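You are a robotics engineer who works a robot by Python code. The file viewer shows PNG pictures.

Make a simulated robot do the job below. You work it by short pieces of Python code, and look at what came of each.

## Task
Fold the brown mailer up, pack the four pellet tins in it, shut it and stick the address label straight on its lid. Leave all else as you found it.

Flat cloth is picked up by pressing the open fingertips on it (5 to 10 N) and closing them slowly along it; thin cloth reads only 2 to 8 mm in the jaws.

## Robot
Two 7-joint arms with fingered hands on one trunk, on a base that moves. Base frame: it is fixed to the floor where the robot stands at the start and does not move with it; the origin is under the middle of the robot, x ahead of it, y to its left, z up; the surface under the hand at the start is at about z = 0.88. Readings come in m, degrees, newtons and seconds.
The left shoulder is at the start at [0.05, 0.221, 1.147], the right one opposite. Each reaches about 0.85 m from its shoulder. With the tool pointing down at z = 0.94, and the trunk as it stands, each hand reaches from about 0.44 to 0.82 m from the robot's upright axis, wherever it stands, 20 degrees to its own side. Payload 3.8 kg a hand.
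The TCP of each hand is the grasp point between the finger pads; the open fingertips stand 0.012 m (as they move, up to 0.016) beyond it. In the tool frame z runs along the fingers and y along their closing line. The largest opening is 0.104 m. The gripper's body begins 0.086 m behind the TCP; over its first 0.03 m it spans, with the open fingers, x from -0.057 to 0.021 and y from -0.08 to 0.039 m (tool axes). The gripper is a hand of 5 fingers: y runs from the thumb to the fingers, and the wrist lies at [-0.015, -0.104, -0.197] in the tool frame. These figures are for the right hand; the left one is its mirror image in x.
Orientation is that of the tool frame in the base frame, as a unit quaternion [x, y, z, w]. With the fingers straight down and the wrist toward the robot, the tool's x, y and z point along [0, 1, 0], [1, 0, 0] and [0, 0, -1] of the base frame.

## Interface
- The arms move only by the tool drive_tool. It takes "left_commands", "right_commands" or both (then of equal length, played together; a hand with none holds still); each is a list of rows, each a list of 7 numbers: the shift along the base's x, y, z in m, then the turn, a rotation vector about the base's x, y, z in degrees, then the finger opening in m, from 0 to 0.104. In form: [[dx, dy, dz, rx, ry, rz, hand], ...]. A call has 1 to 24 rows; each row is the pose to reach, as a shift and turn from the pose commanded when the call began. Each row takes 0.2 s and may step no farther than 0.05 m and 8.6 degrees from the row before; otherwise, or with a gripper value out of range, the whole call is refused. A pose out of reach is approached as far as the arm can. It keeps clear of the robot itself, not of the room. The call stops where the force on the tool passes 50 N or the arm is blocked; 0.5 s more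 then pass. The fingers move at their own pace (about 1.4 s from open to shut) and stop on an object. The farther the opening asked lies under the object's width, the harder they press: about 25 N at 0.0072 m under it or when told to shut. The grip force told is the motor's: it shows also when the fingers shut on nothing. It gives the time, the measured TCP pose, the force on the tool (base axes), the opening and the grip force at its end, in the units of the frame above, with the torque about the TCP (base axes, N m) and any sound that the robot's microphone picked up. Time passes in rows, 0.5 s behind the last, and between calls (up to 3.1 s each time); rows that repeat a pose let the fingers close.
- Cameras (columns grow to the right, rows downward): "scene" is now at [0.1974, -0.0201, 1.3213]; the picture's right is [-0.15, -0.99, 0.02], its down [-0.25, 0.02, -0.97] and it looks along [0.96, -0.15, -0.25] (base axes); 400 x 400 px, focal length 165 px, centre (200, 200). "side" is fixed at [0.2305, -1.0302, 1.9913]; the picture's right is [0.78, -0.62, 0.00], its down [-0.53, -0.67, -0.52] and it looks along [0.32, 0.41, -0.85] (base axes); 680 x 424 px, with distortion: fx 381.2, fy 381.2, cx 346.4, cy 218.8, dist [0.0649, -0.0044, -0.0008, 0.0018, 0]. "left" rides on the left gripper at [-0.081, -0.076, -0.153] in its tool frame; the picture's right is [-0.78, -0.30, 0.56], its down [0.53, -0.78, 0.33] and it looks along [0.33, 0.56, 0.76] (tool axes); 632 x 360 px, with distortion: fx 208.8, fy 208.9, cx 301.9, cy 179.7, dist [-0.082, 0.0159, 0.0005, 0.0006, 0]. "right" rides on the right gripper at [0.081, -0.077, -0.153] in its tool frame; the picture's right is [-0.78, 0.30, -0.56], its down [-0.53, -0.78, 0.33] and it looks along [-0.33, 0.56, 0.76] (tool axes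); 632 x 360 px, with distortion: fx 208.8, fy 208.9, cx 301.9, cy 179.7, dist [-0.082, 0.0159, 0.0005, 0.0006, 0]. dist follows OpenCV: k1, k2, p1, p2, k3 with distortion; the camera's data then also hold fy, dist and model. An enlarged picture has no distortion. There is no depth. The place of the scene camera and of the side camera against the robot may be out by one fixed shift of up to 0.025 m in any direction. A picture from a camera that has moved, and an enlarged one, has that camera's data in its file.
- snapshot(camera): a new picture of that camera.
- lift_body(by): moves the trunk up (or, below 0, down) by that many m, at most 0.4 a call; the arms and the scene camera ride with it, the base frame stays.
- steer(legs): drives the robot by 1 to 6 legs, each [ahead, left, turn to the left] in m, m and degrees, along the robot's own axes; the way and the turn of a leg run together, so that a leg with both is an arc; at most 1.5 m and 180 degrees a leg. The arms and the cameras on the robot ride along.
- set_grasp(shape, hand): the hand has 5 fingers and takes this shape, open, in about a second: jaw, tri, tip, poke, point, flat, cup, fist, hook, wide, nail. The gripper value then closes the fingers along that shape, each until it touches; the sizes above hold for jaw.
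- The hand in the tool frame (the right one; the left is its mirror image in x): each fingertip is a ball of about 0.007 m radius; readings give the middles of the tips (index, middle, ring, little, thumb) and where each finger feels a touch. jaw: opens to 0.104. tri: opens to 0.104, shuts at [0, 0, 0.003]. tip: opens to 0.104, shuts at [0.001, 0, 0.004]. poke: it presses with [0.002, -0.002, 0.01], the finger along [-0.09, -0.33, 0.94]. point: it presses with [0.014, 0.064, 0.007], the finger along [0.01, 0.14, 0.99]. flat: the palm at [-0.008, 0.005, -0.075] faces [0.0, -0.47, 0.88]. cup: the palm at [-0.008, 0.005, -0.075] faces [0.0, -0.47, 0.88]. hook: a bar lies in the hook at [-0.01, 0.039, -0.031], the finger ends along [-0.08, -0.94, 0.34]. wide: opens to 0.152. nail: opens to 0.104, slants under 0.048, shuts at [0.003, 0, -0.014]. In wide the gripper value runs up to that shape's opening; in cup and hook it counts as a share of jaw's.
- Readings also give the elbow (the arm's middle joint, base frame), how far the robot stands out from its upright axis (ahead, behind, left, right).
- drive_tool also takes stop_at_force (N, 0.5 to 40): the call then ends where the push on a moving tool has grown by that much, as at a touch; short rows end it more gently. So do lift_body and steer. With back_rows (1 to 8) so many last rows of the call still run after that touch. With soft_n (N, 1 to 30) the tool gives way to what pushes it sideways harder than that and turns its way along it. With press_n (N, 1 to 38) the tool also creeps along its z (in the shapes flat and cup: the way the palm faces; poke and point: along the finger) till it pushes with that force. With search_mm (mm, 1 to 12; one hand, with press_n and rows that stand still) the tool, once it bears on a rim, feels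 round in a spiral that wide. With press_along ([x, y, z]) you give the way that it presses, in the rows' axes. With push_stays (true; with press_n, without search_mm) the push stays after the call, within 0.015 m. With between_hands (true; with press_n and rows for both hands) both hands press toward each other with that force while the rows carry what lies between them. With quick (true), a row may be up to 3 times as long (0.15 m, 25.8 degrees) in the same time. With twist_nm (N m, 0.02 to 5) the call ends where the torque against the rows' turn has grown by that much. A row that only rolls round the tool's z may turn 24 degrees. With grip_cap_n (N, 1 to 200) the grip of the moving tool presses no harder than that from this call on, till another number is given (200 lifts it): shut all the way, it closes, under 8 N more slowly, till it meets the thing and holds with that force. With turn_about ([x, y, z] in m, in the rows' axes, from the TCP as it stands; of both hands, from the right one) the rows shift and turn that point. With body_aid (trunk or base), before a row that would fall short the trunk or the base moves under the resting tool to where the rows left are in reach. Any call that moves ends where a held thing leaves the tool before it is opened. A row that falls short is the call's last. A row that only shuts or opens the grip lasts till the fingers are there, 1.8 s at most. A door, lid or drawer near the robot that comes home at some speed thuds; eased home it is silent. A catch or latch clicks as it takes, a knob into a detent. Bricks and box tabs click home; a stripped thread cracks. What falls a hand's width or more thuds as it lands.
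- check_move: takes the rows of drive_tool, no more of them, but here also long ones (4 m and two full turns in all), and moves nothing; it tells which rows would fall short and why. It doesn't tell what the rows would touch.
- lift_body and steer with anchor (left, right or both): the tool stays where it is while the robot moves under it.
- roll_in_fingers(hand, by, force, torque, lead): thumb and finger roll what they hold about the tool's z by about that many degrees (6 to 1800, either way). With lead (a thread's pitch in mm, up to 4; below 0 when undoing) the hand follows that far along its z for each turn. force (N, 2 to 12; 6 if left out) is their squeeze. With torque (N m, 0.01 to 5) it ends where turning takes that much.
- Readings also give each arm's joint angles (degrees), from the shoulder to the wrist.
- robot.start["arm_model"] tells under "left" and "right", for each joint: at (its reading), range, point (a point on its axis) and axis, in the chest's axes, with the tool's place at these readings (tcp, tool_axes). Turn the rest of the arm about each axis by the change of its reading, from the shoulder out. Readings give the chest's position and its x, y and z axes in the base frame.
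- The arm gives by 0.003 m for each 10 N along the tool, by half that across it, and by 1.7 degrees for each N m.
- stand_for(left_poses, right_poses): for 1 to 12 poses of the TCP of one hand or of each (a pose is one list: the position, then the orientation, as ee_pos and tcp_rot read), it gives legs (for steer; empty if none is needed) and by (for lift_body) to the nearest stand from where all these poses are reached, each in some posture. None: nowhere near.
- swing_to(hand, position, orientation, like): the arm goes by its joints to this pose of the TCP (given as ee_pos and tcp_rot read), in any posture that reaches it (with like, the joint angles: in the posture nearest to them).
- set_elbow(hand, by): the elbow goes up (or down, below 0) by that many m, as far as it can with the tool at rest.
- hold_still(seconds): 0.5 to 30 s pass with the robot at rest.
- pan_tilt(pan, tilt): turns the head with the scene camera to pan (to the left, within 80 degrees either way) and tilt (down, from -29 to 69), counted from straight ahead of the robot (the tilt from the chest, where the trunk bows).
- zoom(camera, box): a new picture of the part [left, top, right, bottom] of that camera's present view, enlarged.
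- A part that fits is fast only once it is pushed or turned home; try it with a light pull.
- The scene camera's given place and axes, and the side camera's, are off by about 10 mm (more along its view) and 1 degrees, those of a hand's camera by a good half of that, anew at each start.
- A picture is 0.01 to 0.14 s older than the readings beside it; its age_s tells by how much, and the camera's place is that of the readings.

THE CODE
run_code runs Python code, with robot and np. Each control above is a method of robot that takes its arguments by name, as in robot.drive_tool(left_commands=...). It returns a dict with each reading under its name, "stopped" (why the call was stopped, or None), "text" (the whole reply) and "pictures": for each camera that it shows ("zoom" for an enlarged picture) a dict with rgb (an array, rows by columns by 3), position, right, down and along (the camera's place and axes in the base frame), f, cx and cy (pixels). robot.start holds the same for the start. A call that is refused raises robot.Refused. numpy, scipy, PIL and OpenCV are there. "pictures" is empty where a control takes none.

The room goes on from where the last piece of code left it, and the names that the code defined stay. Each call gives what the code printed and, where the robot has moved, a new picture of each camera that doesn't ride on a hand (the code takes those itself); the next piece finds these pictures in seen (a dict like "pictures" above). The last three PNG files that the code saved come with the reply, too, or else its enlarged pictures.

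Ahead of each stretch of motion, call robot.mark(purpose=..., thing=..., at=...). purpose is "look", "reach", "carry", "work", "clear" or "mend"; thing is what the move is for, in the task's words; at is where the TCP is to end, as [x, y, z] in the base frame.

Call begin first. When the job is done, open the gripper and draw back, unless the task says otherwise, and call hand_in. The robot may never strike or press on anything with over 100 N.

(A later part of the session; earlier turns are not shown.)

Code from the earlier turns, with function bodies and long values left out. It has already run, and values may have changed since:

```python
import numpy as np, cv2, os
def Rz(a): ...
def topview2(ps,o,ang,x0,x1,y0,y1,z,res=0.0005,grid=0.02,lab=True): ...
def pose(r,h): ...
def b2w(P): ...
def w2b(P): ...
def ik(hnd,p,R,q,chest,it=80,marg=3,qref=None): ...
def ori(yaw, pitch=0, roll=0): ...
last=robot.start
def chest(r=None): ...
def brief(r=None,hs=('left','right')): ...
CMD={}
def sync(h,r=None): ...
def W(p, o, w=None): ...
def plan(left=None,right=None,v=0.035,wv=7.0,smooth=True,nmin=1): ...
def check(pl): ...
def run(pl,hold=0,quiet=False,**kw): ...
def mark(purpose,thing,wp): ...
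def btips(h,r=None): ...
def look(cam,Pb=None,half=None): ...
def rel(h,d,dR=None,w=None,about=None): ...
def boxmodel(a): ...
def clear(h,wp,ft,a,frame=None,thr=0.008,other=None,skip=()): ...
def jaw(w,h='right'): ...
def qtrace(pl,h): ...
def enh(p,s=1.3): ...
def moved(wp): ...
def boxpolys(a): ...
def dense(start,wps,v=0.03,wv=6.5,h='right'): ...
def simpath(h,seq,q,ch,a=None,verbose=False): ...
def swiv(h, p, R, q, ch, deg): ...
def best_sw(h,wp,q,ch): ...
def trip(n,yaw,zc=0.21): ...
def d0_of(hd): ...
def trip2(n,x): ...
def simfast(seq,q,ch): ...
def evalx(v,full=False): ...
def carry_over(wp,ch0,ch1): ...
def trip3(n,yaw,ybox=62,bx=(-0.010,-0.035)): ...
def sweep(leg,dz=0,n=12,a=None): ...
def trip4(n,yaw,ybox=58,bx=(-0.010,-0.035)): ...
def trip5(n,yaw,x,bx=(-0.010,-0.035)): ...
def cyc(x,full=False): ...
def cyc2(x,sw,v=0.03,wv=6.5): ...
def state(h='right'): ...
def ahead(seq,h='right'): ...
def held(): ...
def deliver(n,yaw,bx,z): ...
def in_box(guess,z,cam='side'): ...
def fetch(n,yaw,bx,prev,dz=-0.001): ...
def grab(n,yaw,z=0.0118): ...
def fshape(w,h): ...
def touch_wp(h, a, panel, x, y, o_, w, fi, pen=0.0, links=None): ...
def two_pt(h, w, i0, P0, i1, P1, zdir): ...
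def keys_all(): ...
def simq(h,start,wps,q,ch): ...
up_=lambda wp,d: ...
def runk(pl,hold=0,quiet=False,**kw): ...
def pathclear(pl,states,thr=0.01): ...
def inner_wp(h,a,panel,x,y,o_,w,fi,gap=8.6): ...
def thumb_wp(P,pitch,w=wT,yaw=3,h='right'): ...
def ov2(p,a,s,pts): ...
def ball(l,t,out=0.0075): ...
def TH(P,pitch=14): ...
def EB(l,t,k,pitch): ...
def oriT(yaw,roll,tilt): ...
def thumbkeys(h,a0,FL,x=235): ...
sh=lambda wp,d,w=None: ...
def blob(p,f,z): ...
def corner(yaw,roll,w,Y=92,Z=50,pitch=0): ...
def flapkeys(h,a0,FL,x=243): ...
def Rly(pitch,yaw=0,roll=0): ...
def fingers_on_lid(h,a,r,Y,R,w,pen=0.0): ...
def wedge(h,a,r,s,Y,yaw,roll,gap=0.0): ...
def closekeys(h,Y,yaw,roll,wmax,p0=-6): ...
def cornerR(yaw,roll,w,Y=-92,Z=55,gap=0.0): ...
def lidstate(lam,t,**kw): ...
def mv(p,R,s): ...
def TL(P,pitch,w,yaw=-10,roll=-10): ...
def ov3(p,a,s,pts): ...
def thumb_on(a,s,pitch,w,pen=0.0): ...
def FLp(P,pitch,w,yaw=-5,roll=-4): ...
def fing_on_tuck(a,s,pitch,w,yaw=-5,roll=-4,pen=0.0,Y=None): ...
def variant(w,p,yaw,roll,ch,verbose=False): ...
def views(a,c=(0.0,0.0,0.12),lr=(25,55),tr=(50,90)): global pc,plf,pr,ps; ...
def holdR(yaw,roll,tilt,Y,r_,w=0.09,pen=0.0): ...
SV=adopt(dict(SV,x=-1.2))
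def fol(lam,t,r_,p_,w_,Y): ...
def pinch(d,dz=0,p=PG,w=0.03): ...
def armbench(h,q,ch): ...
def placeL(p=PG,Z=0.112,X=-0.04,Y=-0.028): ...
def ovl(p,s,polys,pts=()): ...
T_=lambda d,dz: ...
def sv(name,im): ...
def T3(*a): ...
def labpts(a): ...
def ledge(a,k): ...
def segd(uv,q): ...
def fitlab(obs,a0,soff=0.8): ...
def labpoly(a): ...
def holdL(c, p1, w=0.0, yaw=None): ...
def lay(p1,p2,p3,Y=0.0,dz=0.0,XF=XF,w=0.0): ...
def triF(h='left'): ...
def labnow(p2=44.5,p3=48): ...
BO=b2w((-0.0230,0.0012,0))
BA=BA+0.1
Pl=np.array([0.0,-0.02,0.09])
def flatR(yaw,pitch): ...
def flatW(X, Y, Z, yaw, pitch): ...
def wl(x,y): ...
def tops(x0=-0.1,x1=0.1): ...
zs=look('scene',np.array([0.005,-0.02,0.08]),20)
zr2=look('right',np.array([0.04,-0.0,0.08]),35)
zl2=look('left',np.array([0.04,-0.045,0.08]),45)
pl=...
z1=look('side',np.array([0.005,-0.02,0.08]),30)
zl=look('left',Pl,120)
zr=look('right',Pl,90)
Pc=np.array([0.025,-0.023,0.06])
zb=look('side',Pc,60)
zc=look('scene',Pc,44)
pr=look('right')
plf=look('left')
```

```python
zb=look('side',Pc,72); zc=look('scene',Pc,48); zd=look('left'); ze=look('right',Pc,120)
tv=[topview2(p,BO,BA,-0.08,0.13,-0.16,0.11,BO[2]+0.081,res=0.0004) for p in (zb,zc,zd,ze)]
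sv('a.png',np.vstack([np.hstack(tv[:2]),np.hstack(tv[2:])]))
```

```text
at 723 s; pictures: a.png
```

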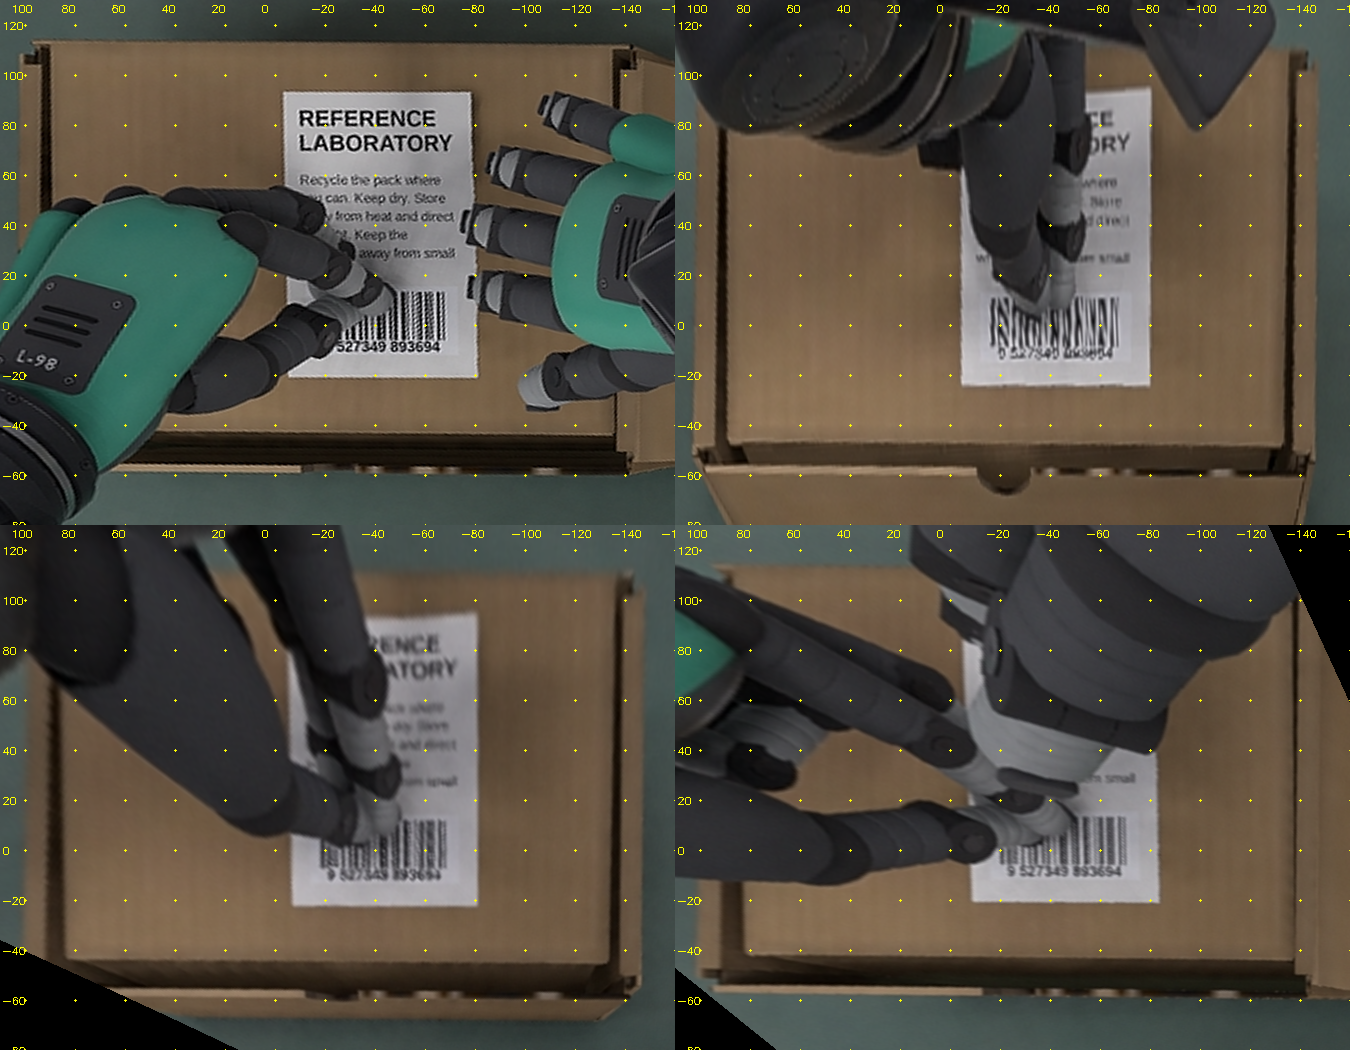

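```python
BO=b2w((0.0265,-0.0235,0));BA=BA-0.3
sync('left');CMD['left'][2]=0.0;sync('right');CMD['right'][2]=0.1
FR_=triF('right');FT=triF();print(np.round(FR_*1000,1),np.round(FT*1000,1))
SV2=dict(SV);SV2['b']=84;SV2['l']=95.5;print(np.round(boxmodel(SV2)['l']*1000,1),np.round(boxmodel(SV2)['f']*1000,1)[[0,1,2,-1]])
def idxW(X,Y,Z,o): R=ori(*o);return W(np.array([X,Y,Z])-R@FR_[0],R,0.1)
ch=chest()
for o in((90,-15,0),(90,-15,-8),(80,-15,-5),(85,-20,0)):
    wp=idxW(0.101,-0.015,0.068,o);q=np.array(last['right_joint angles']);es=[]
    for p,R_,w in dense(CMD['right'],[wp]): q,e,pts=ik('right',p,R_,q,ch,marg=1);es.append(e)
    print(o,max(es).round(4),np.round(q),np.round(w2b(wp[0]+FR_@wp[1].T)*1000).astype(int).tolist(),clear('right',wp,FR_,SV2,thr=0.018))
for o in((-5,50,0),(-5,40,0),(-5,60,0)):
    wp=W((-0.102,-0.022,0.058),o,0.0);q=np.array(last['left_joint angles']);es=[]
    for p,R_,w in dense(CMD['left'],[W((-0.1,-0.02,0.12),o,0.0),wp],h='left'): q,e,pts=ik('left',p,R_,q,ch,marg=1);es.append(e)
    print(o,max(es).round(4),np.round(q),clear('left',wp,FT,SV2,thr=0.018))
```

```text
[[ 11.3  95.8 -23.7]
 [-10.8 106.2 -20.3]
 [-31.9  97.7 -24.9]
 [-55.5  74.3 -36.2]
 [ 41.8  56.6 -47.1]] [[ -9.2   3.3   4.1]
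 [  7.5   3.2   2.6]
 [ 25.2  -4.  -65.7]
 [ 36.8  -5.6 -70.4]
 [ -0.3  -3.2   1.7]]
[[  87.3 -112.6   78.7]
 [ -67.9 -112.6   80. ]
 [ -67.9  112.6   80. ]
 [  87.3  112.6   78.7]] [[ -79.1 -120.2    1. ]
 [ -84.6 -120.2   78.4]
 [ -84.6  120.2   78.4]
 [ -79.1  120.2    1. ]]
(90, -15, 0) 0.0253 [ 85.  -1. -74.  14.  94. -74. -77.] [[101, -15, 68], [123, -6, 62], [144, -13, 69], [168, -33, 86], [71, -47, 101]] {'index3-b': 6, 'index1-b': 18, 'index2-b': 6, 'thumb3-l': 13, 'index3-l': 6, 'index1-l': 18, 'index2-l': 6}
(90, -15, -8) 0.007 [ 86.  -6. -72.   4.  91. -72. -83.] [[101, -15, 68], [124, -6, 65], [144, -13, 75], [165, -33, 95], [66, -47, 96]] {'index3-b': 4, 'index1-b': 15, 'index2-b': 4, 'thumb3-l': 8, 'index3-l': 4, 'index1-l': 15, 'index2-l': 4}
(80, -15, -5) 0.0001 [ 82.   5. -74.  28.  88. -71. -60.] [[101, -15, 68], [125, -10, 64], [144, -20, 72], [162, -44, 91], [63, -41, 98]] {'index3-b': 3, 'index1-b': 14, 'index2-b': 3, 'thumb3-l': 10, 'index3-l': 3, 'index1-l': 14, 'index2-l': 3}
(85, -20, 0) 0.0248 [ 84.   6. -78.  30.  90. -74. -61.] [[101, -15, 68], [124, -8, 61], [144, -17, 68], [166, -37, 87], [68, -41, 103]] {'index2-b': 5, 'index3-b': 5, 'thumb3-l': 16, 'index2-l': 5, 'index3-l': 5}
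(-5, 50, 0) 0.0 [  55.   38. -102.  119.  -44.  -81.  103.] {'middle3-f': 2, 'index2-f': 8, 'middle2-f': 2, 'thumb3-f': 11, 'index3-f': 6, 'middle2-t': 18, 'middle3-t': 18}
(-5, 40, 0) 0.0 [  59.   39. -100.  123.  -28.  -80.   98.] {'middle1-f': 15, 'middle3-f': -1, 'index2-f': 6, 'middle2-f': -1, 'thumb3-f': 11, 'index3-f': 6, 'middle2-l': 17, 'middle3-l': 17, 'middle2-t': 15, 'middle3-t': 15}
(-5, 60, 0) 0.0 [  51.   36. -103.  113.  -58.  -83.  109.] {'middle3-f': 5, 'index2-f': 11, 'middle2-f': 5, 'thumb3-f': 10, 'index3-f': 6}
at 723 s; pictures: none, as the robot has not moved
```

```python
oB=(72,-12,-5)
behind=idxW(0.105,-0.036,0.068,oB)
print(np.round(w2b(behind[0]+FR_@behind[1].T)*1000).astype(int).tolist(),clear('right',behind,FR_,SV2,thr=0.018))
oF=(-5,58,0)
block=W((-0.1005,-0.040,0.058),oF,0.0)
Lw=[rel('left',(0,0,0.014),w=0.0),W((-0.055,-0.018,0.122),(-11,22,0),0.0),W((-0.104,-0.034,0.112),(-6,50,0),0.0),W((-0.108,-0.040,0.072),oF,0.0),block]
Rw=[idxW(0.055,-0.10,0.170,(77,-5,-2)),idxW(0.103,-0.050,0.118,oB),idxW(0.106,-0.038,0.088,oB),behind]
pl=plan(left=Lw,right=Rw,v=0.016,wv=6)
qtrace(pl,'left');qtrace(pl,'right');check(pl)
for i,(a_,b_) in enumerate(zip(pl['left'],pl['right'])):
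    print(i,np.round(w2b(a_[0])*1000),np.round(w2b(b_[0]+b_[1]@FR_[0])*1000),clear('left',a_,FT,SV2,thr=0.012,other=('right',b_,FR_)),clear('right',b_,FR_,SV2,thr=0.012))
```

```text
[[105, -36, 68], [129, -34, 64], [147, -47, 73], [161, -74, 90], [63, -58, 96]] {'index3-b': 5, 'index1-b': 13, 'index2-b': 5, 'thumb3-l': 8, 'index3-l': 5, 'index1-l': 13, 'index2-l': 5}
left 13 rows worst 0.0 qmin [  53   33 -104  102  -53  -86   56] qmax [ 79  42 -84 128  45 -64 107] end [  53   33 -104  112  -53  -85  107] maxstep 11.0
right 13 rows worst 0.0 qmin [ 77  17 -74  46  86 -79 -48] qmax [ 83  47 -64  80 102 -67 -44] end [ 79  17 -74  46  86 -67 -46] maxstep 4.0
every row is in reach
left fingertips at the last pose, as now bent (base frame): [[0.397, -0.389, 0.935], [0.403, -0.373, 0.936], [0.354, -0.332, 0.967], [0.355, -0.32, 0.967], [0.396, -0.379, 0.931]]
right fingertips at the last pose, as now bent (base frame): [[0.593, -0.444, 0.951], [0.616, -0.45, 0.947], [0.628, -0.468, 0.955], [0.633, -0.497, 0.973], [0.547, -0.45, 0.979]]
0 [-15.  -9. 105.] [   0. -127.  190.] {} {}
1 [-23. -11. 113.] [  16. -121.  186.] {} {}
2 [-37. -14. 119.] [  30. -113.  181.] {} {}
3 [-52. -17. 122.] [  44. -106.  175.] {} {}
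4 [-64. -21. 122.] [ 57. -99. 169.] {} {}
5 [-75. -25. 121.] [ 70. -89. 160.] {} {}
6 [-87. -28. 119.] [ 81. -78. 150.] {} {}
7 [-97. -31. 116.] [ 92. -66. 139.] {} {}
8 [-103.  -34.  113.] [ 99. -55. 126.] {} {}
9 [-106.  -35.  105.] [104. -47. 114.] {} {}
10 [-108.  -38.   88.] [106. -41.  99.] {} {}
11 [-108.  -40.   71.] [106. -37.  84.] {'middle3-f': 10, 'index3-f': 11} {'index3-b': 11, 'index3-l': 11}
12 [-101.  -40.   58.] [105. -36.  68.] {'middle3-f': 3, 'index2-f': 9, 'middle2-f': 3, 'thumb3-f': 9, 'index3-f': 4} {'index2-b': 5, 'index3-b': 5, 'thumb3-l': 8, 'index2-l': 5, 'index3-l': 5}
at 723 s; pictures: scene, side
```

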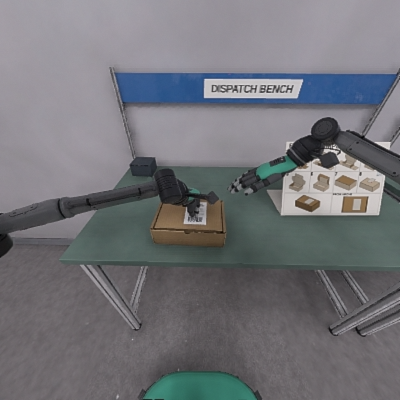

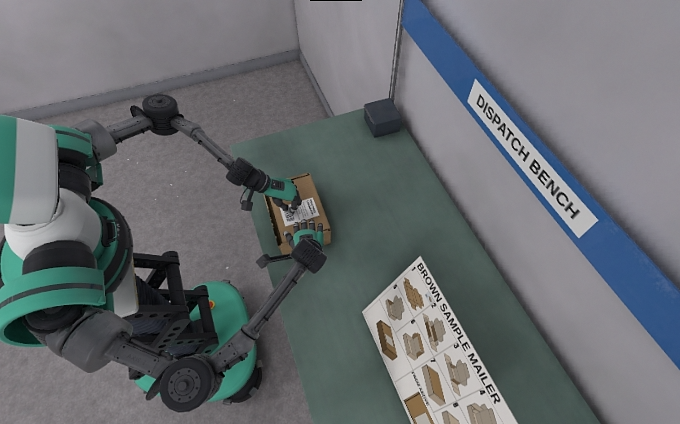

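```python
behind=idxW(0.106,-0.036,0.070,oB);Rw[-1]=behind
block=W((-0.0995,-0.040,0.062),oF,0.0);Lw[-1]=block;Lw[0]=rel('left',(0,0,0.018),w=0.0);Lw[1]=W((-0.055,-0.018,0.126),(-11,22,0),0.0);Lw[2]=W((-0.104,-0.034,0.116),(-6,50,0),0.0);Lw[3]=W((-0.106,-0.040,0.078),oF,0.0)
pl=plan(left=Lw,right=Rw,v=0.015,wv=6)
mark('mend','brown mailer',behind)
r=runk(pl)
for h in('left','right'): print(h,np.round((pose(last,h)[0]-CMD[h][0])@Rz(BA)*1000,1),np.round(btips(h)*1000).astype(int).tolist())
Pc=np.array([0.0,0,0.06])
zb=look('side',Pc,66); zc=look('scene',Pc,46); pr=look('right'); plf=look('left')
sv('a.png',enh(zb,1.6));sv('b.png',np.vstack([enh(plf,1.7),enh(pr,1.7)]));sv('c.png',tops(-0.11,0.12))
```

```text
t 727.0 stopped: None
left box [-102.6  -38.5   59.9] F(box) [-0.7 -0.4 -0.4] w 0.0001 gf 9.7 tri q [52.8, 33.4, -103.8, 113.4, -53.2, -85.3, 106.4]
right box [  83.8 -131.9   70.1] F(box) [ 0.4  0.1 -0.4] w 0.0001 gf 0.1 flat q [79.3, 17.8, -74.2, 47.6, 86.4, -67.7, -45.2]
  > left joints allow a turn about the tool's z of: [320.0, -140.0]
  > right joints allow a turn about the tool's z of: [130.0, -10.0]
left [-3.1  1.5 -2.1] [[-99, -48, 59], [-98, -31, 61], [-158, -9, 92], [-162, 3, 93], [-103, -39, 56]]
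right [-2.7  1.5  2.4] [[103, -34, 72], [127, -32, 69], [145, -46, 77], [159, -72, 95], [61, -56, 101]]
at 727 s; pictures: scene, side, a.png, b.png, c.png
```

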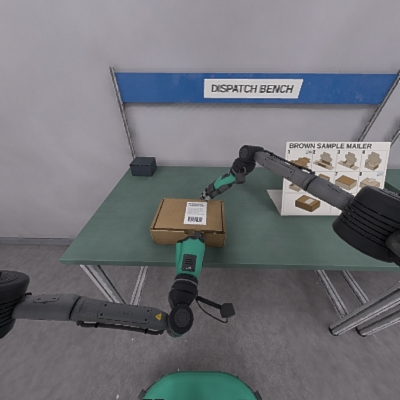

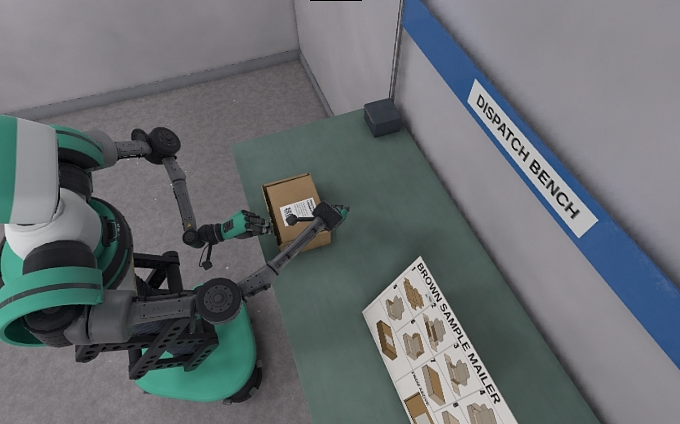

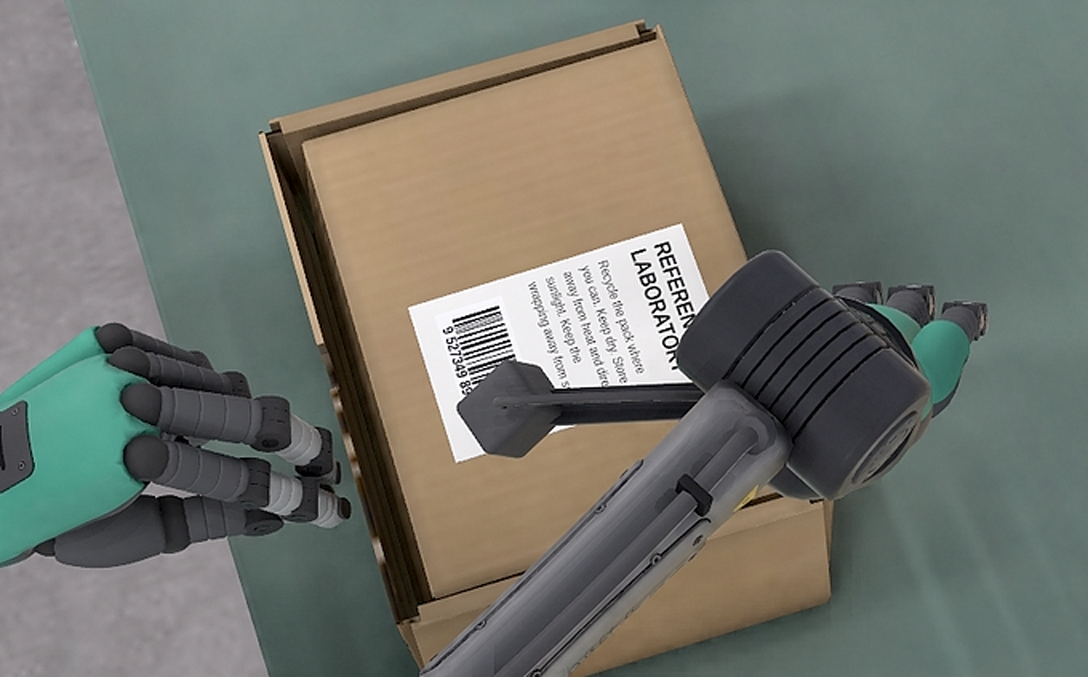

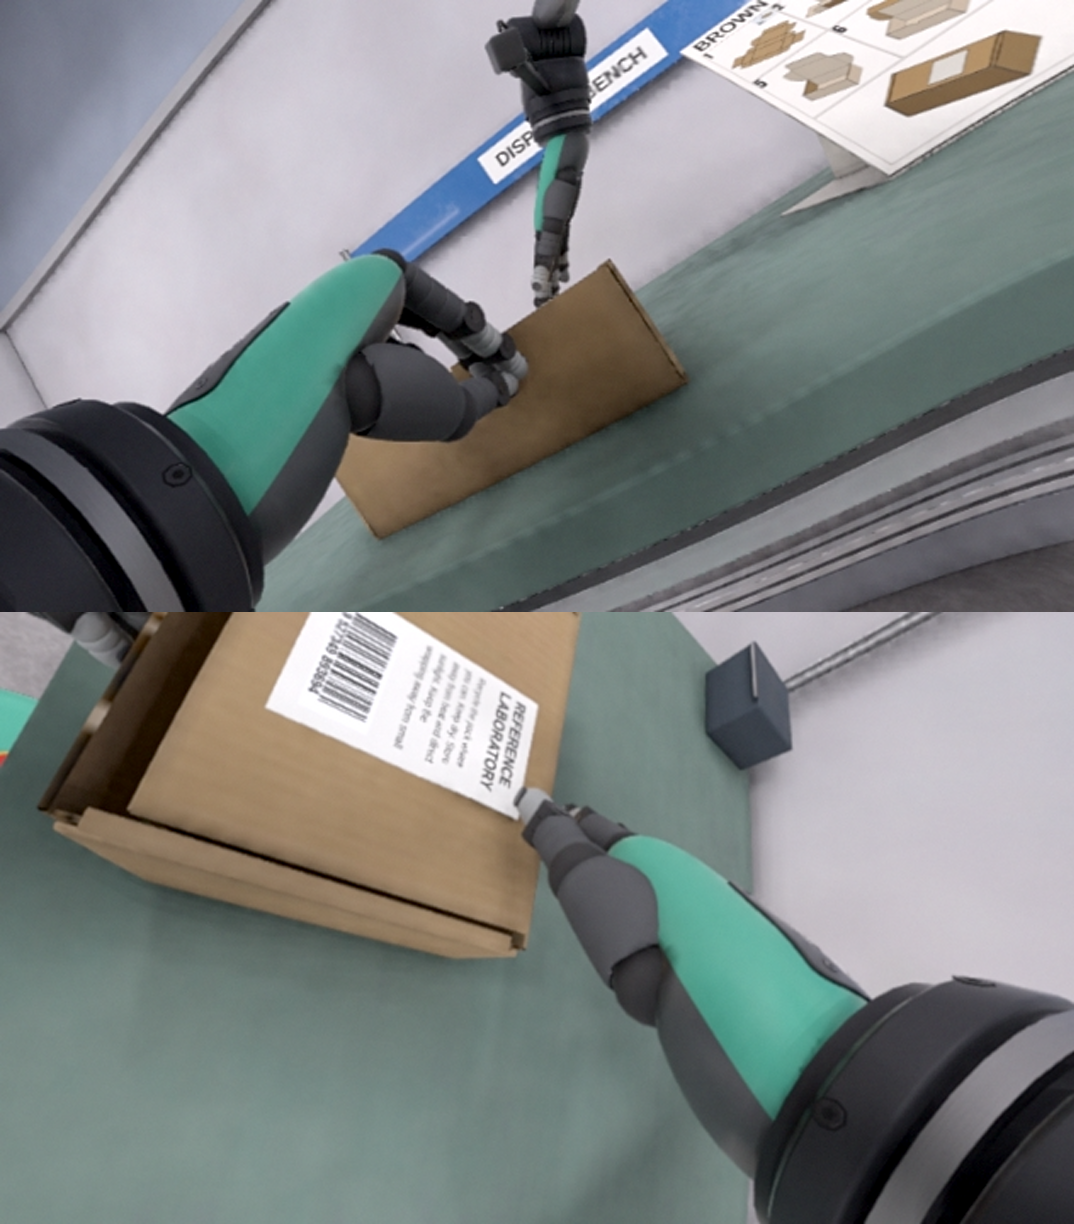

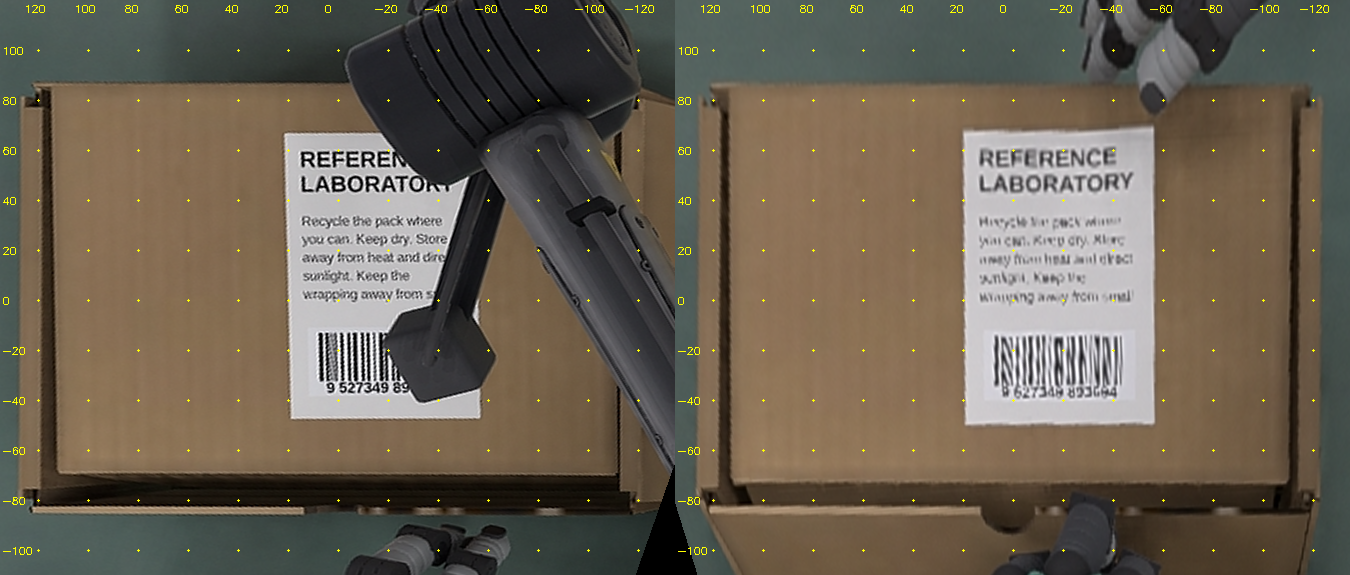

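```python
wL=rel('left',(0.009,0,0),w=0.0);wR=rel('right',(-0.021,0,-0.001),w=0.1)
pl=plan(left=[wL],right=[wR],nmin=11,smooth=False)
mark('mend','brown mailer',wR)
r=runk(pl,stop_at_force=5)
for h in('left','right'): print(h,np.round(btips(h)*1000).astype(int).tolist())
pr=look('right'); plf=look('left')
sv('b.png',np.vstack([enh(plf,1.7),enh(pr,1.7)]));sv('c.png',tops(-0.11,0.12))
```

```text
t 729.8 stopped: None
left box [-94.9 -39.9  59.1] F(box) [-3.4 -0.2  0.5] w 0.0001 gf 10.1 tri q [53.9, 32.9, -104.2, 112.0, -52.4, -84.9, 107.5]
right box [  66.2 -132.    71. ] F(box) [ 4.5 -1.2  1. ] w 0.0962 gf 0.1 flat q [77.7, 22.5, -74.5, 57.1, 84.7, -67.0, -39.3]
  > left_touch: [-, [0.0077, 0.0214, 0.0004], -, -, -]
  > right_touch: [[0.0148, 0.0888, -0.0284], -, -, -, -]
  > left joints allow a turn about the tool's z of: [130.0, -140.0]
  > right joints allow a turn about the tool's z of: [140.0, -20.0]
left [[-91, -49, 59], [-91, -32, 59], [-150, -10, 91], [-154, 2, 92], [-95, -40, 56]]
right [[87, -36, 74], [111, -33, 70], [128, -47, 78], [143, -73, 96], [45, -56, 102]]
at 730 s; pictures: scene, side, b.png, c.png
```

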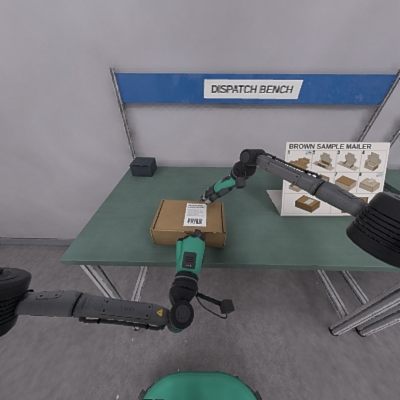

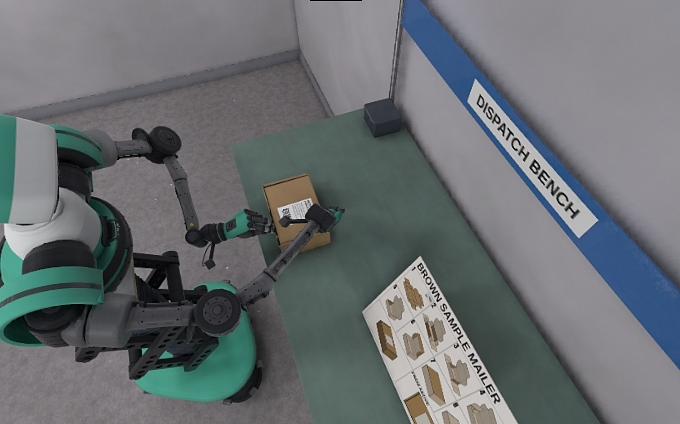

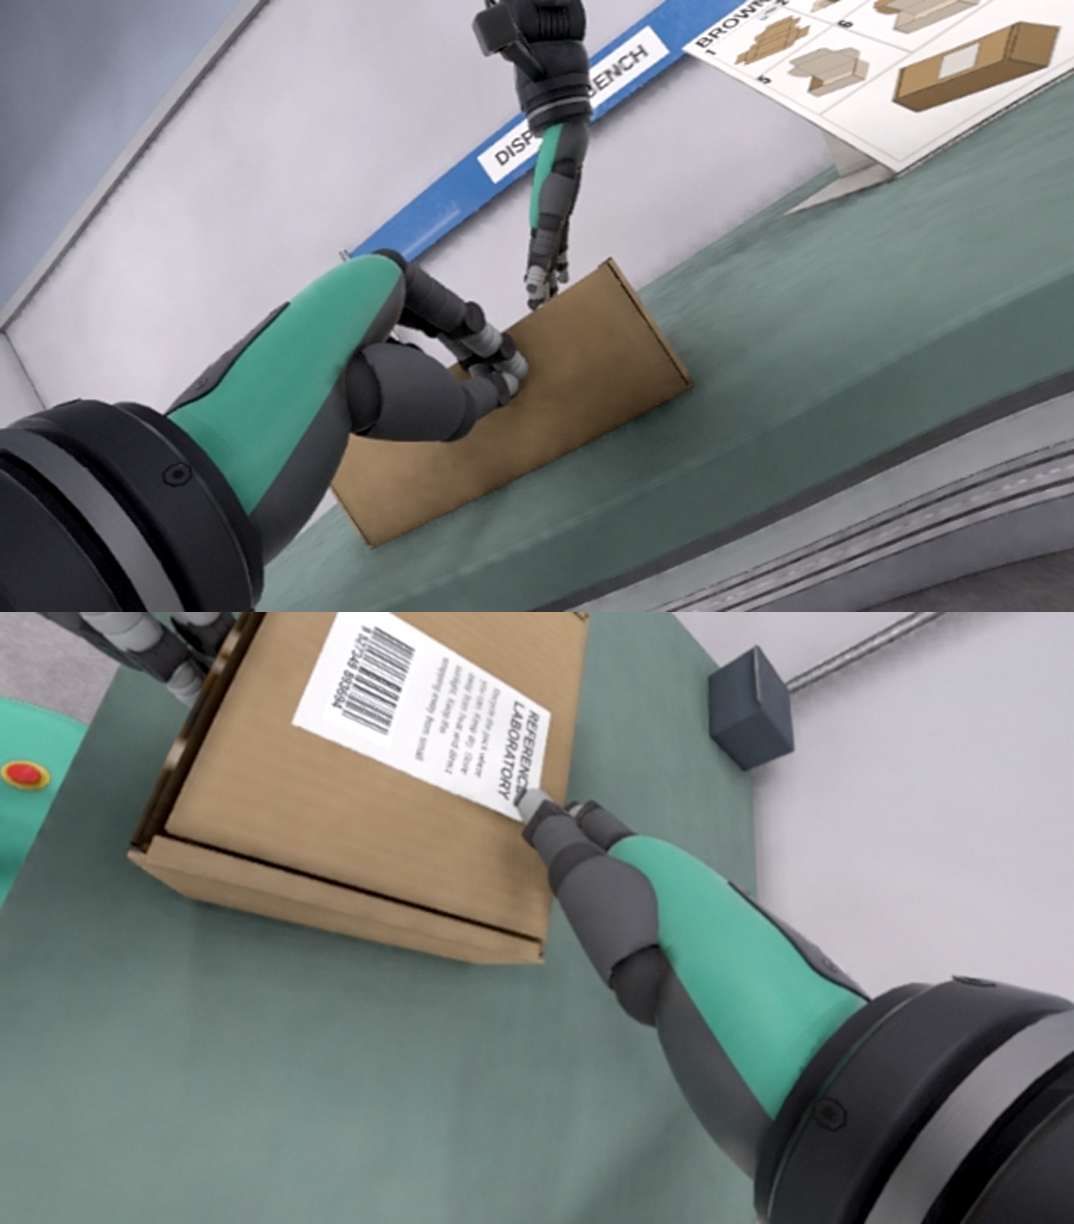

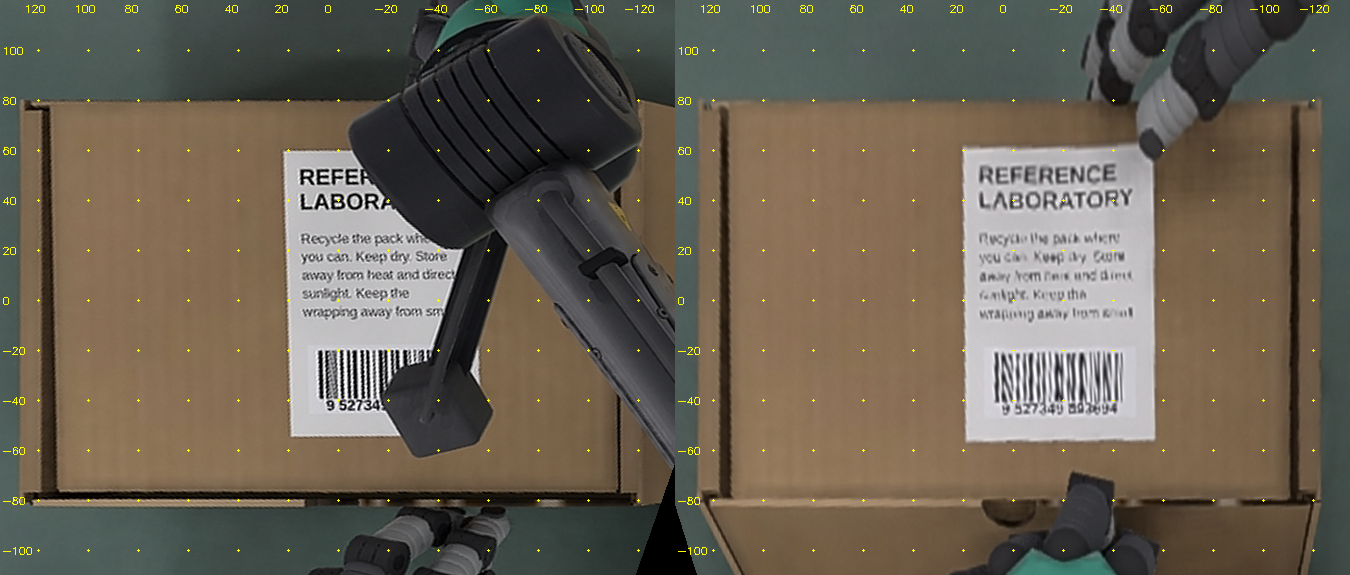

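```python
FR_=np.array([[11.3,95.8,-23.7],[-10.8,106.2,-20.3],[-31.9,97.7,-24.9],[-55.5,74.3,-36.2],[41.8,56.6,-47.1]])/1000
def midW(X,Y,Z,o): R=ori(*o);return W(np.array([X,Y,Z])-R@FR_[1],R,0.1)
oP=(86,-8,-5)
over=midW(0.046,-0.043,0.096,oP)
print(np.round(w2b(over[0]+FR_@over[1].T)*1000).astype(int).tolist())
Rw=[rel('right',(0.008,0,0.004),w=0.1),rel('right',(0.009,-0.002,0.022),w=0.1),midW(0.085,-0.040,0.110,(78,-10,-5)),midW(0.050,-0.043,0.104,oP),over]
pl=plan(right=Rw,v=0.012,wv=5);qtrace(pl,'right')
for b_ in pl['right']: print(np.round(w2b(b_[0]+FR_[:2]@b_[1].T)*1000).astype(int).tolist(),clear('right',b_,FR_,SV,thr=0.012))
```

```text
[[23, -51, 99], [46, -43, 96], [66, -52, 104], [87, -75, 120], [-12, -84, 125]]
right 8 rows worst 0.0002 qmin [ 75  21 -74  53  85 -72 -53] qmax [ 80  32 -71  70  92 -68 -42] end [ 75  32 -71  70  92 -71 -53] maxstep 4.0
[[93, -36, 75], [118, -34, 71]] {'index2-b': 3, 'index3-b': 1, 'index2-l': 3, 'index3-l': 1}
[[94, -38, 87], [118, -36, 83]] {'index3-b': 6, 'index3-l': 6}
[[90, -38, 97], [114, -36, 94]] {'index3-b': 11, 'index3-l': 11}
[[77, -41, 107], [102, -37, 104]] {}
[[63, -44, 113], [87, -40, 110]] {}
[[46, -48, 112], [70, -41, 109]] {}
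[[30, -51, 108], [53, -43, 105]] {}
[[23, -51, 99], [46, -43, 96]] {'middle3-l': 9}
at 730 s; pictures: none, as the robot has not moved
```

```python
mark('reach','address label',over)
r=runk(pl);print(np.round(btips('right')*1000,1))
dn=rel('right',(-0.001,-0.001,0),w=0.1)
mark('work','address label',sh(dn,(0,0,-0.016)))
pl=plan(right=[dn],nmin=6)
r=run(pl,hold=4,press_n=8,press_along=[0,0,-1])
brief(hs=('left',));print(np.round(btips('right')*1000,1))
pr=look('right',np.array([0.02,-0.03,0.08]),140);zs=look('scene',np.array([0.005,-0.02,0.08]),22)
sv('a.png',enh(pr,1.7));sv('b.png',enh(zs,2.2));sv('c.png',tops(-0.11,0.12))
```

```text
t 732.7 stopped: None
right box [  25.8 -148.3   93.2] F(box) [ 0.6 -0.6  0.7] w 0.0001 gf 0.1 flat q [75.8, 32.1, -71.4, 70.2, 92.2, -70.9, -52.0]
  > right joints allow a turn about the tool's z of: [190.0, -40.0]
[[ 19.7 -49.1 103. ]
 [ 43.4 -41.3  99.5]
 [ 63.4 -50.4 107. ]
 [ 84.1 -73.5 123.4]
 [-14.8 -82.8 128.3]]
  resync right [ -1.    2.4 -14.8] 1.2
t 735.0 stopped: None
right box [  26.2 -148.6   74.9] F(box) [-0.5 -1.1  5.5] w 0.0001 gf 0.1 flat q [73.6, 32.4, -70.9, 70.0, 92.1, -68.7, -53.6]
  > left_mean force: [0.08, -0.07, -0.12]
  > right_mean force: [-0.64, -1.32, 5.12]
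  > right_touch: [-, [-0.0107, 0.1083, -0.0177], -, -, -]
  > right joints allow a turn about the tool's z of: [190.0, -40.0]
t 735.0 stopped: None
left box [-94.9 -39.7  58.8] F(box) [ 0.6 -0.1 -0.3] w 0.0001 gf 10.2 tri q [53.9, 32.9, -104.1, 111.9, -52.2, -84.7, 107.5]
  > left_mean force: [0.08, -0.07, -0.12]
  > right_mean force: [-0.64, -1.32, 5.12]
  > right_touch: [-, [-0.0107, 0.1083, -0.0177], -, -, -]
  > right joints allow a turn about the tool's z of: [190.0, -40.0]
[[ 20.1 -49.6  86.5]
 [ 44.4 -40.   84.1]
 [ 63.6 -51.   91. ]
 [ 84.2 -74.4 107.2]
 [-14.7 -83.8 110.8]]
at 735 s; pictures: scene, side, a.png, b.png, c.png
```

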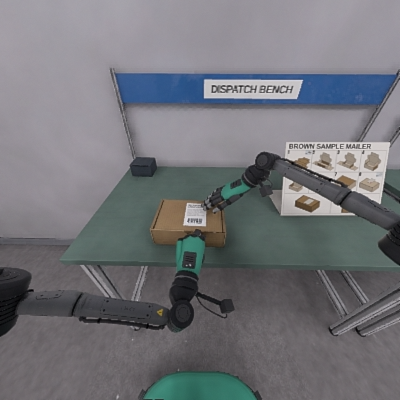

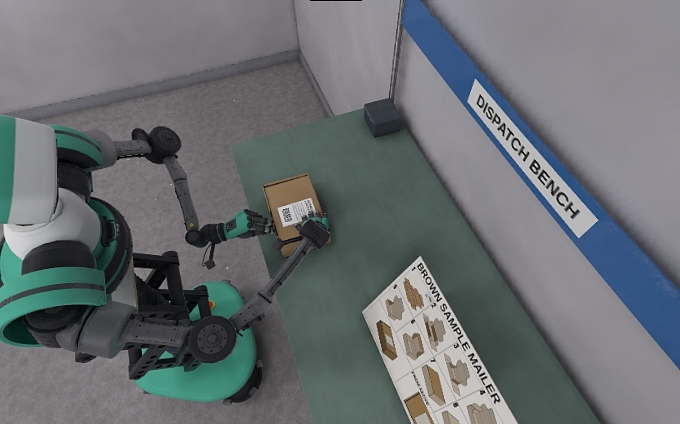

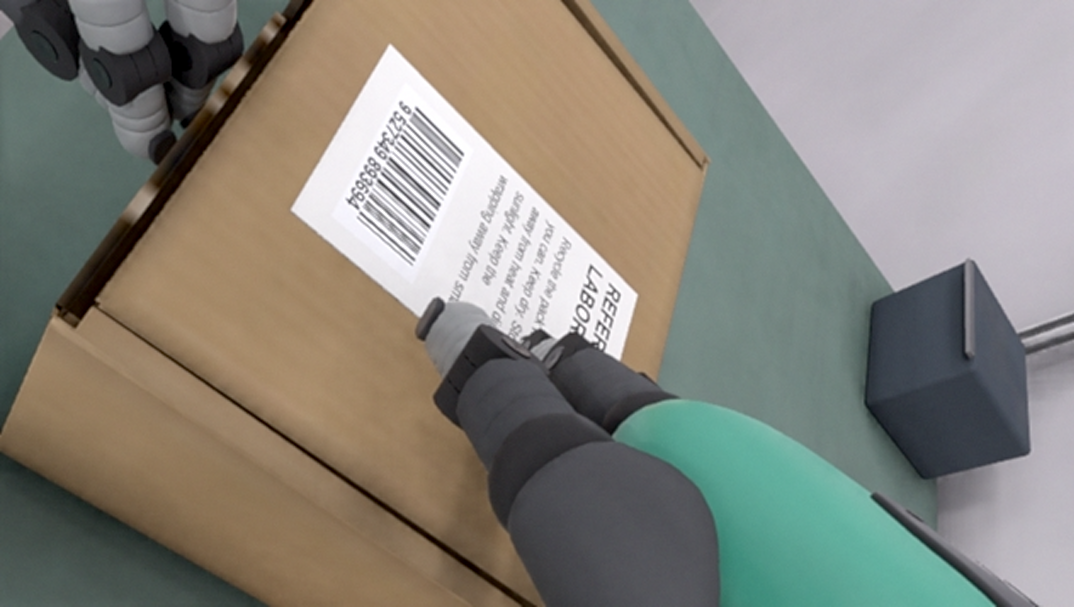

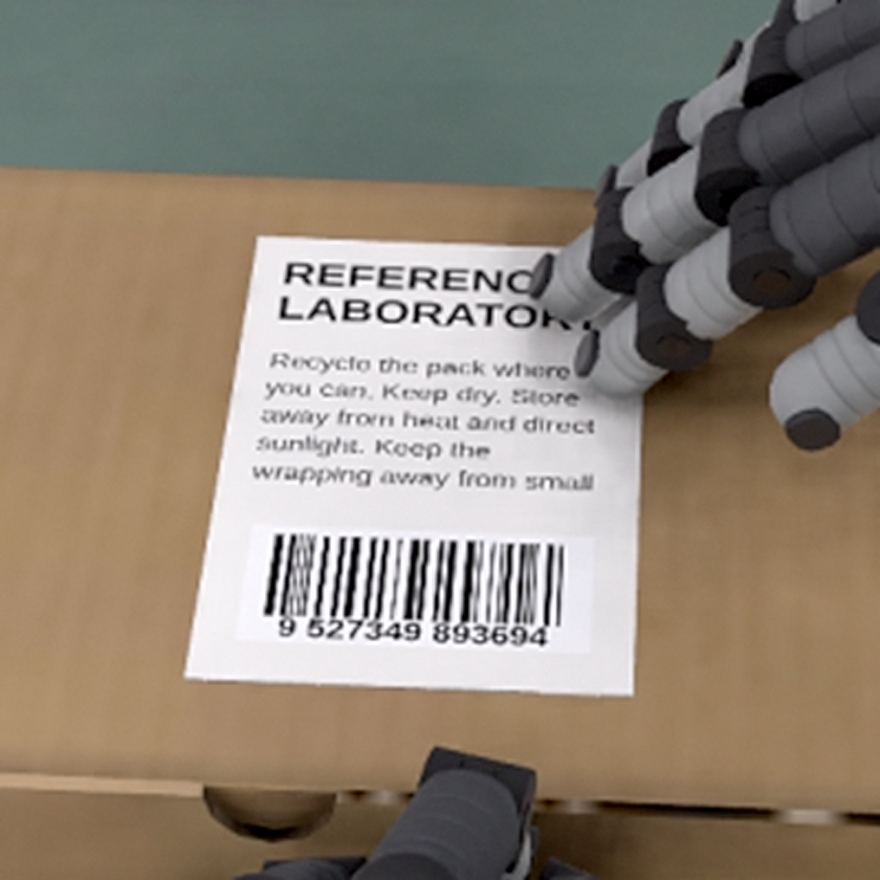

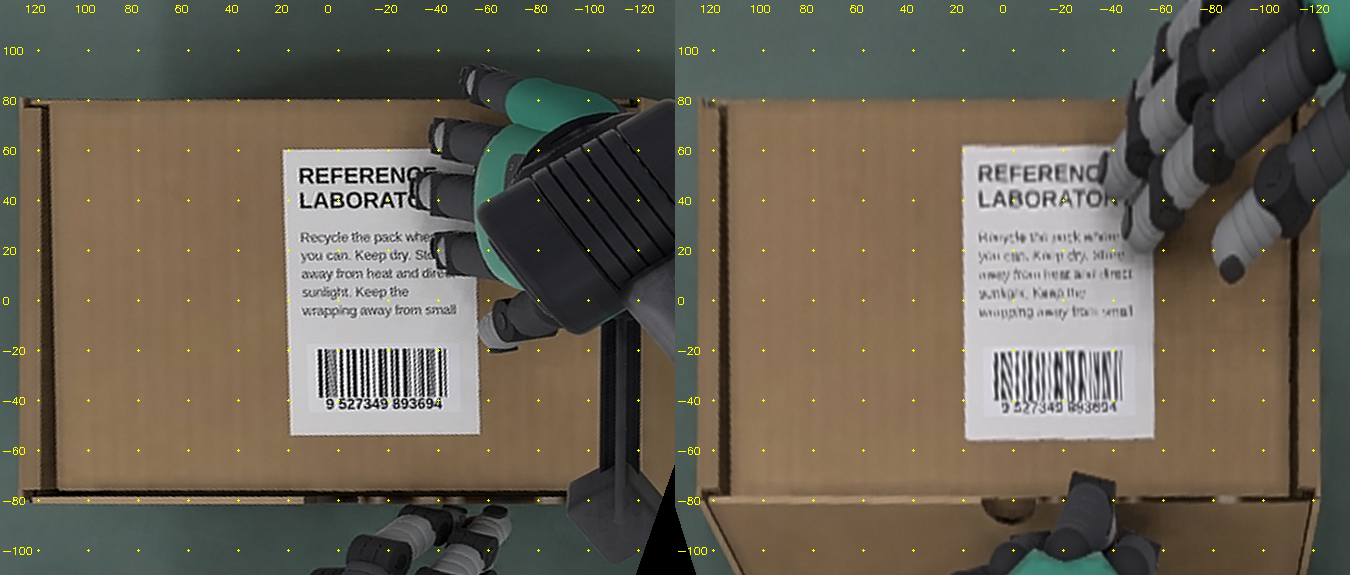

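```python
r=run({'right':[list(CMD['right'])]*4},press_n=9,press_along=[0,0,-1])
sync('right');CMD['right'][2]=0.1
restR=W((-0.04,-0.29,0.20),(70,5,0),0.1)
restL=W((-0.14,0.10,0.20),(-10,45,0),0.09)
Rs=[rel('right',(0,0.001,0.007),w=0.1),rel('right',(0,0.001,0.018),w=0.1),rel('right',(0,0,0.034),w=0.1)]
Rs=Rs+dense(Rs[-1],[rel('right',(-0.01,-0.04,0.075),w=0.1),restR],v=0.025)
Ls=plan(left=[rel('left',(-0.018,0,0.003),w=0.0),rel('left',(-0.038,0.02,0.045),w=0.02),restL],v=0.025,nmin=len(Rs))['left']
n=max(len(Ls),len(Rs));Ls+=[Ls[-1]]*(n-len(Ls));Rs+=[Rs[-1]]*(n-len(Rs))
pl={'left':Ls,'right':Rs};qtrace(pl,'left');qtrace(pl,'right')
for a_,b_ in zip(Ls,Rs): print(np.round(w2b(a_[0])*1000),round(a_[2],3),np.round(w2b(b_[0])*1000),clear('left',a_,jaw(max(a_[2],0.001),'left'),SV,thr=0.015),clear('right',b_,FR_,SV,thr=0.02))
```

```text
resync right [ 0.1 -0.5  0.5] 0.7
t 736.1 stopped: None
right box [  26.3 -149.1   75.4] F(box) [-0.3 -0.2  7.8] w 0.0001 gf 0.1 flat q [73.3, 32.6, -70.7, 70.1, 92.4, -68.3, -53.9]
  > left_mean force: [0.22, -0.07, -0.17]
  > right_mean force: [-0.63, -1.4, 7.59]
  > right_touch: [-, [-0.0107, 0.1077, -0.0165], -, -, -]
  > right joints allow a turn about the tool's z of: [190.0, -40.0]
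left 11 rows worst 0.0439 qmin [  54   34 -105  115  -54  -88   98] qmax [ 63  79 -86 142 -33 -49 106] end [ 59  79 -86 142 -33 -49 104] maxstep 13.0
right 11 rows worst 0.0001 qmin [ 71  33 -71  71  93 -76 -53] qmax [ 78  66 -58  94 110 -69 -44] end [ 71  66 -58  94 110 -71 -44] maxstep 5.0
[-109.  -40.   66.] 0.001 [  26. -148.   82.] {'ring2-f': 15, 'ring3-f': 10, 'middle3-f': 8, 'middle2-f': 10, 'index3-f': 10} {'ring3-b': 19, 'ring3-l': 12, 'middle3-l': 5, 'index2-l': 19, 'middle2-l': 16, 'index3-l': 8}
[-119.  -33.   80.] 0.009 [  26. -148.   93.] {} {'middle3-l': 16, 'index3-l': 19}
[-126.  -25.  100.] 0.017 [  26. -149.  109.] {} {}
[-131.  -13.  115.] 0.025 [  24. -164.  127.] {} {}
[-135.   -1.  129.] 0.035 [  19. -180.  143.] {} {}
[-138.   12.  143.] 0.044 [  13. -197.  156.] {} {}
[-141.   27.  156.] 0.053 [   6. -214.  168.] {} {}
[-142.   43.  168.] 0.062 [  -3. -232.  178.] {} {}
[-143.   60.  180.] 0.072 [ -14. -251.  187.] {} {}
[-142.   79.  190.] 0.081 [ -26. -270.  195.] {} {}
[-140.  100.  200.] 0.09 [ -40. -290.  200.] {} {}
at 736 s; pictures: scene, side
```

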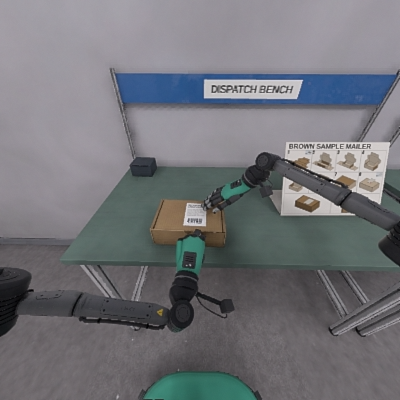

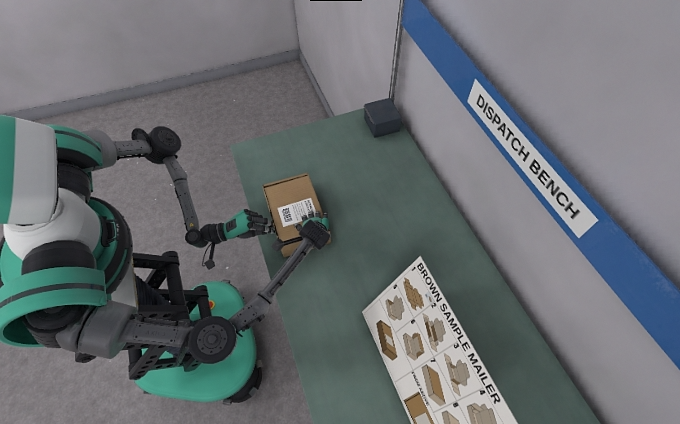

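```python
best=None
for P,o in(((-0.06,0.20,0.21),(-5,45,0)),((-0.04,0.24,0.21),(0,45,0)),((-0.02,0.26,0.20),(5,45,0))):
    restL=W(P,o,0.09)
    Ls=plan(left=[rel('left',(-0.018,0,0.003),w=0.0),rel('left',(-0.024,0.025,0.055),w=0.01),W((-0.085,0.08,0.175),(-5,50,0),0.05),restL],v=0.028)['left']
    qs=qtrace({'left':Ls},'left')
    if best is None and qs[:,3].max()<136: best=(restL,Ls)
restL,Ls=best
Rs=[rel('right',(0,0.001,0.007),w=0.1),rel('right',(0,0.001,0.018),w=0.1),rel('right',(0,0,0.034),w=0.1)]
Rs=Rs+dense(Rs[-1],[rel('right',(-0.01,-0.04,0.075),w=0.1),restR],v=0.022)
n=max(len(Ls),len(Rs));Ls+=[Ls[-1]]*(n-len(Ls));Rs+=[Rs[-1]]*(n-len(Rs))
pl={'left':Ls,'right':Rs};check(pl)
for a_,b_ in zip(Ls,Rs): print(np.round(w2b(a_[0])*1000),round(a_[2],3),np.round(w2b(b_[0])*1000),clear('left',a_,jaw(max(a_[2],0.001),'left'),SV,thr=0.02),clear('right',b_,FR_,SV,thr=0.02))
ahead(Rs[-4:])
```

```text
left 12 rows worst 0.0 qmin [  54   34 -105  116  -53  -86   99] qmax [ 77  87 -92 139 -14 -41 106] end [ 77  87 -92 135 -14 -41  99] maxstep 6.0
left 13 rows worst 0.0 qmin [  54   35 -105  116  -53  -86   99] qmax [ 77  87 -91 138 -13 -42 106] end [ 77  87 -91 131 -13 -42  99] maxstep 6.0
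left 14 rows worst 0.0 qmin [  54   35 -105  116  -53  -86  100] qmax [ 77  83 -91 138 -13 -46 106] end [ 77  83 -91 126 -13 -46 100] maxstep 6.0
Traceback (most recent call last):
  File "code345", line 7, in <module>
    restL,Ls=best
    ^^^^^^^^
TypeError: cannot unpack non-iterable NoneType object
at 736 s; pictures: none, as the robot has not moved
```

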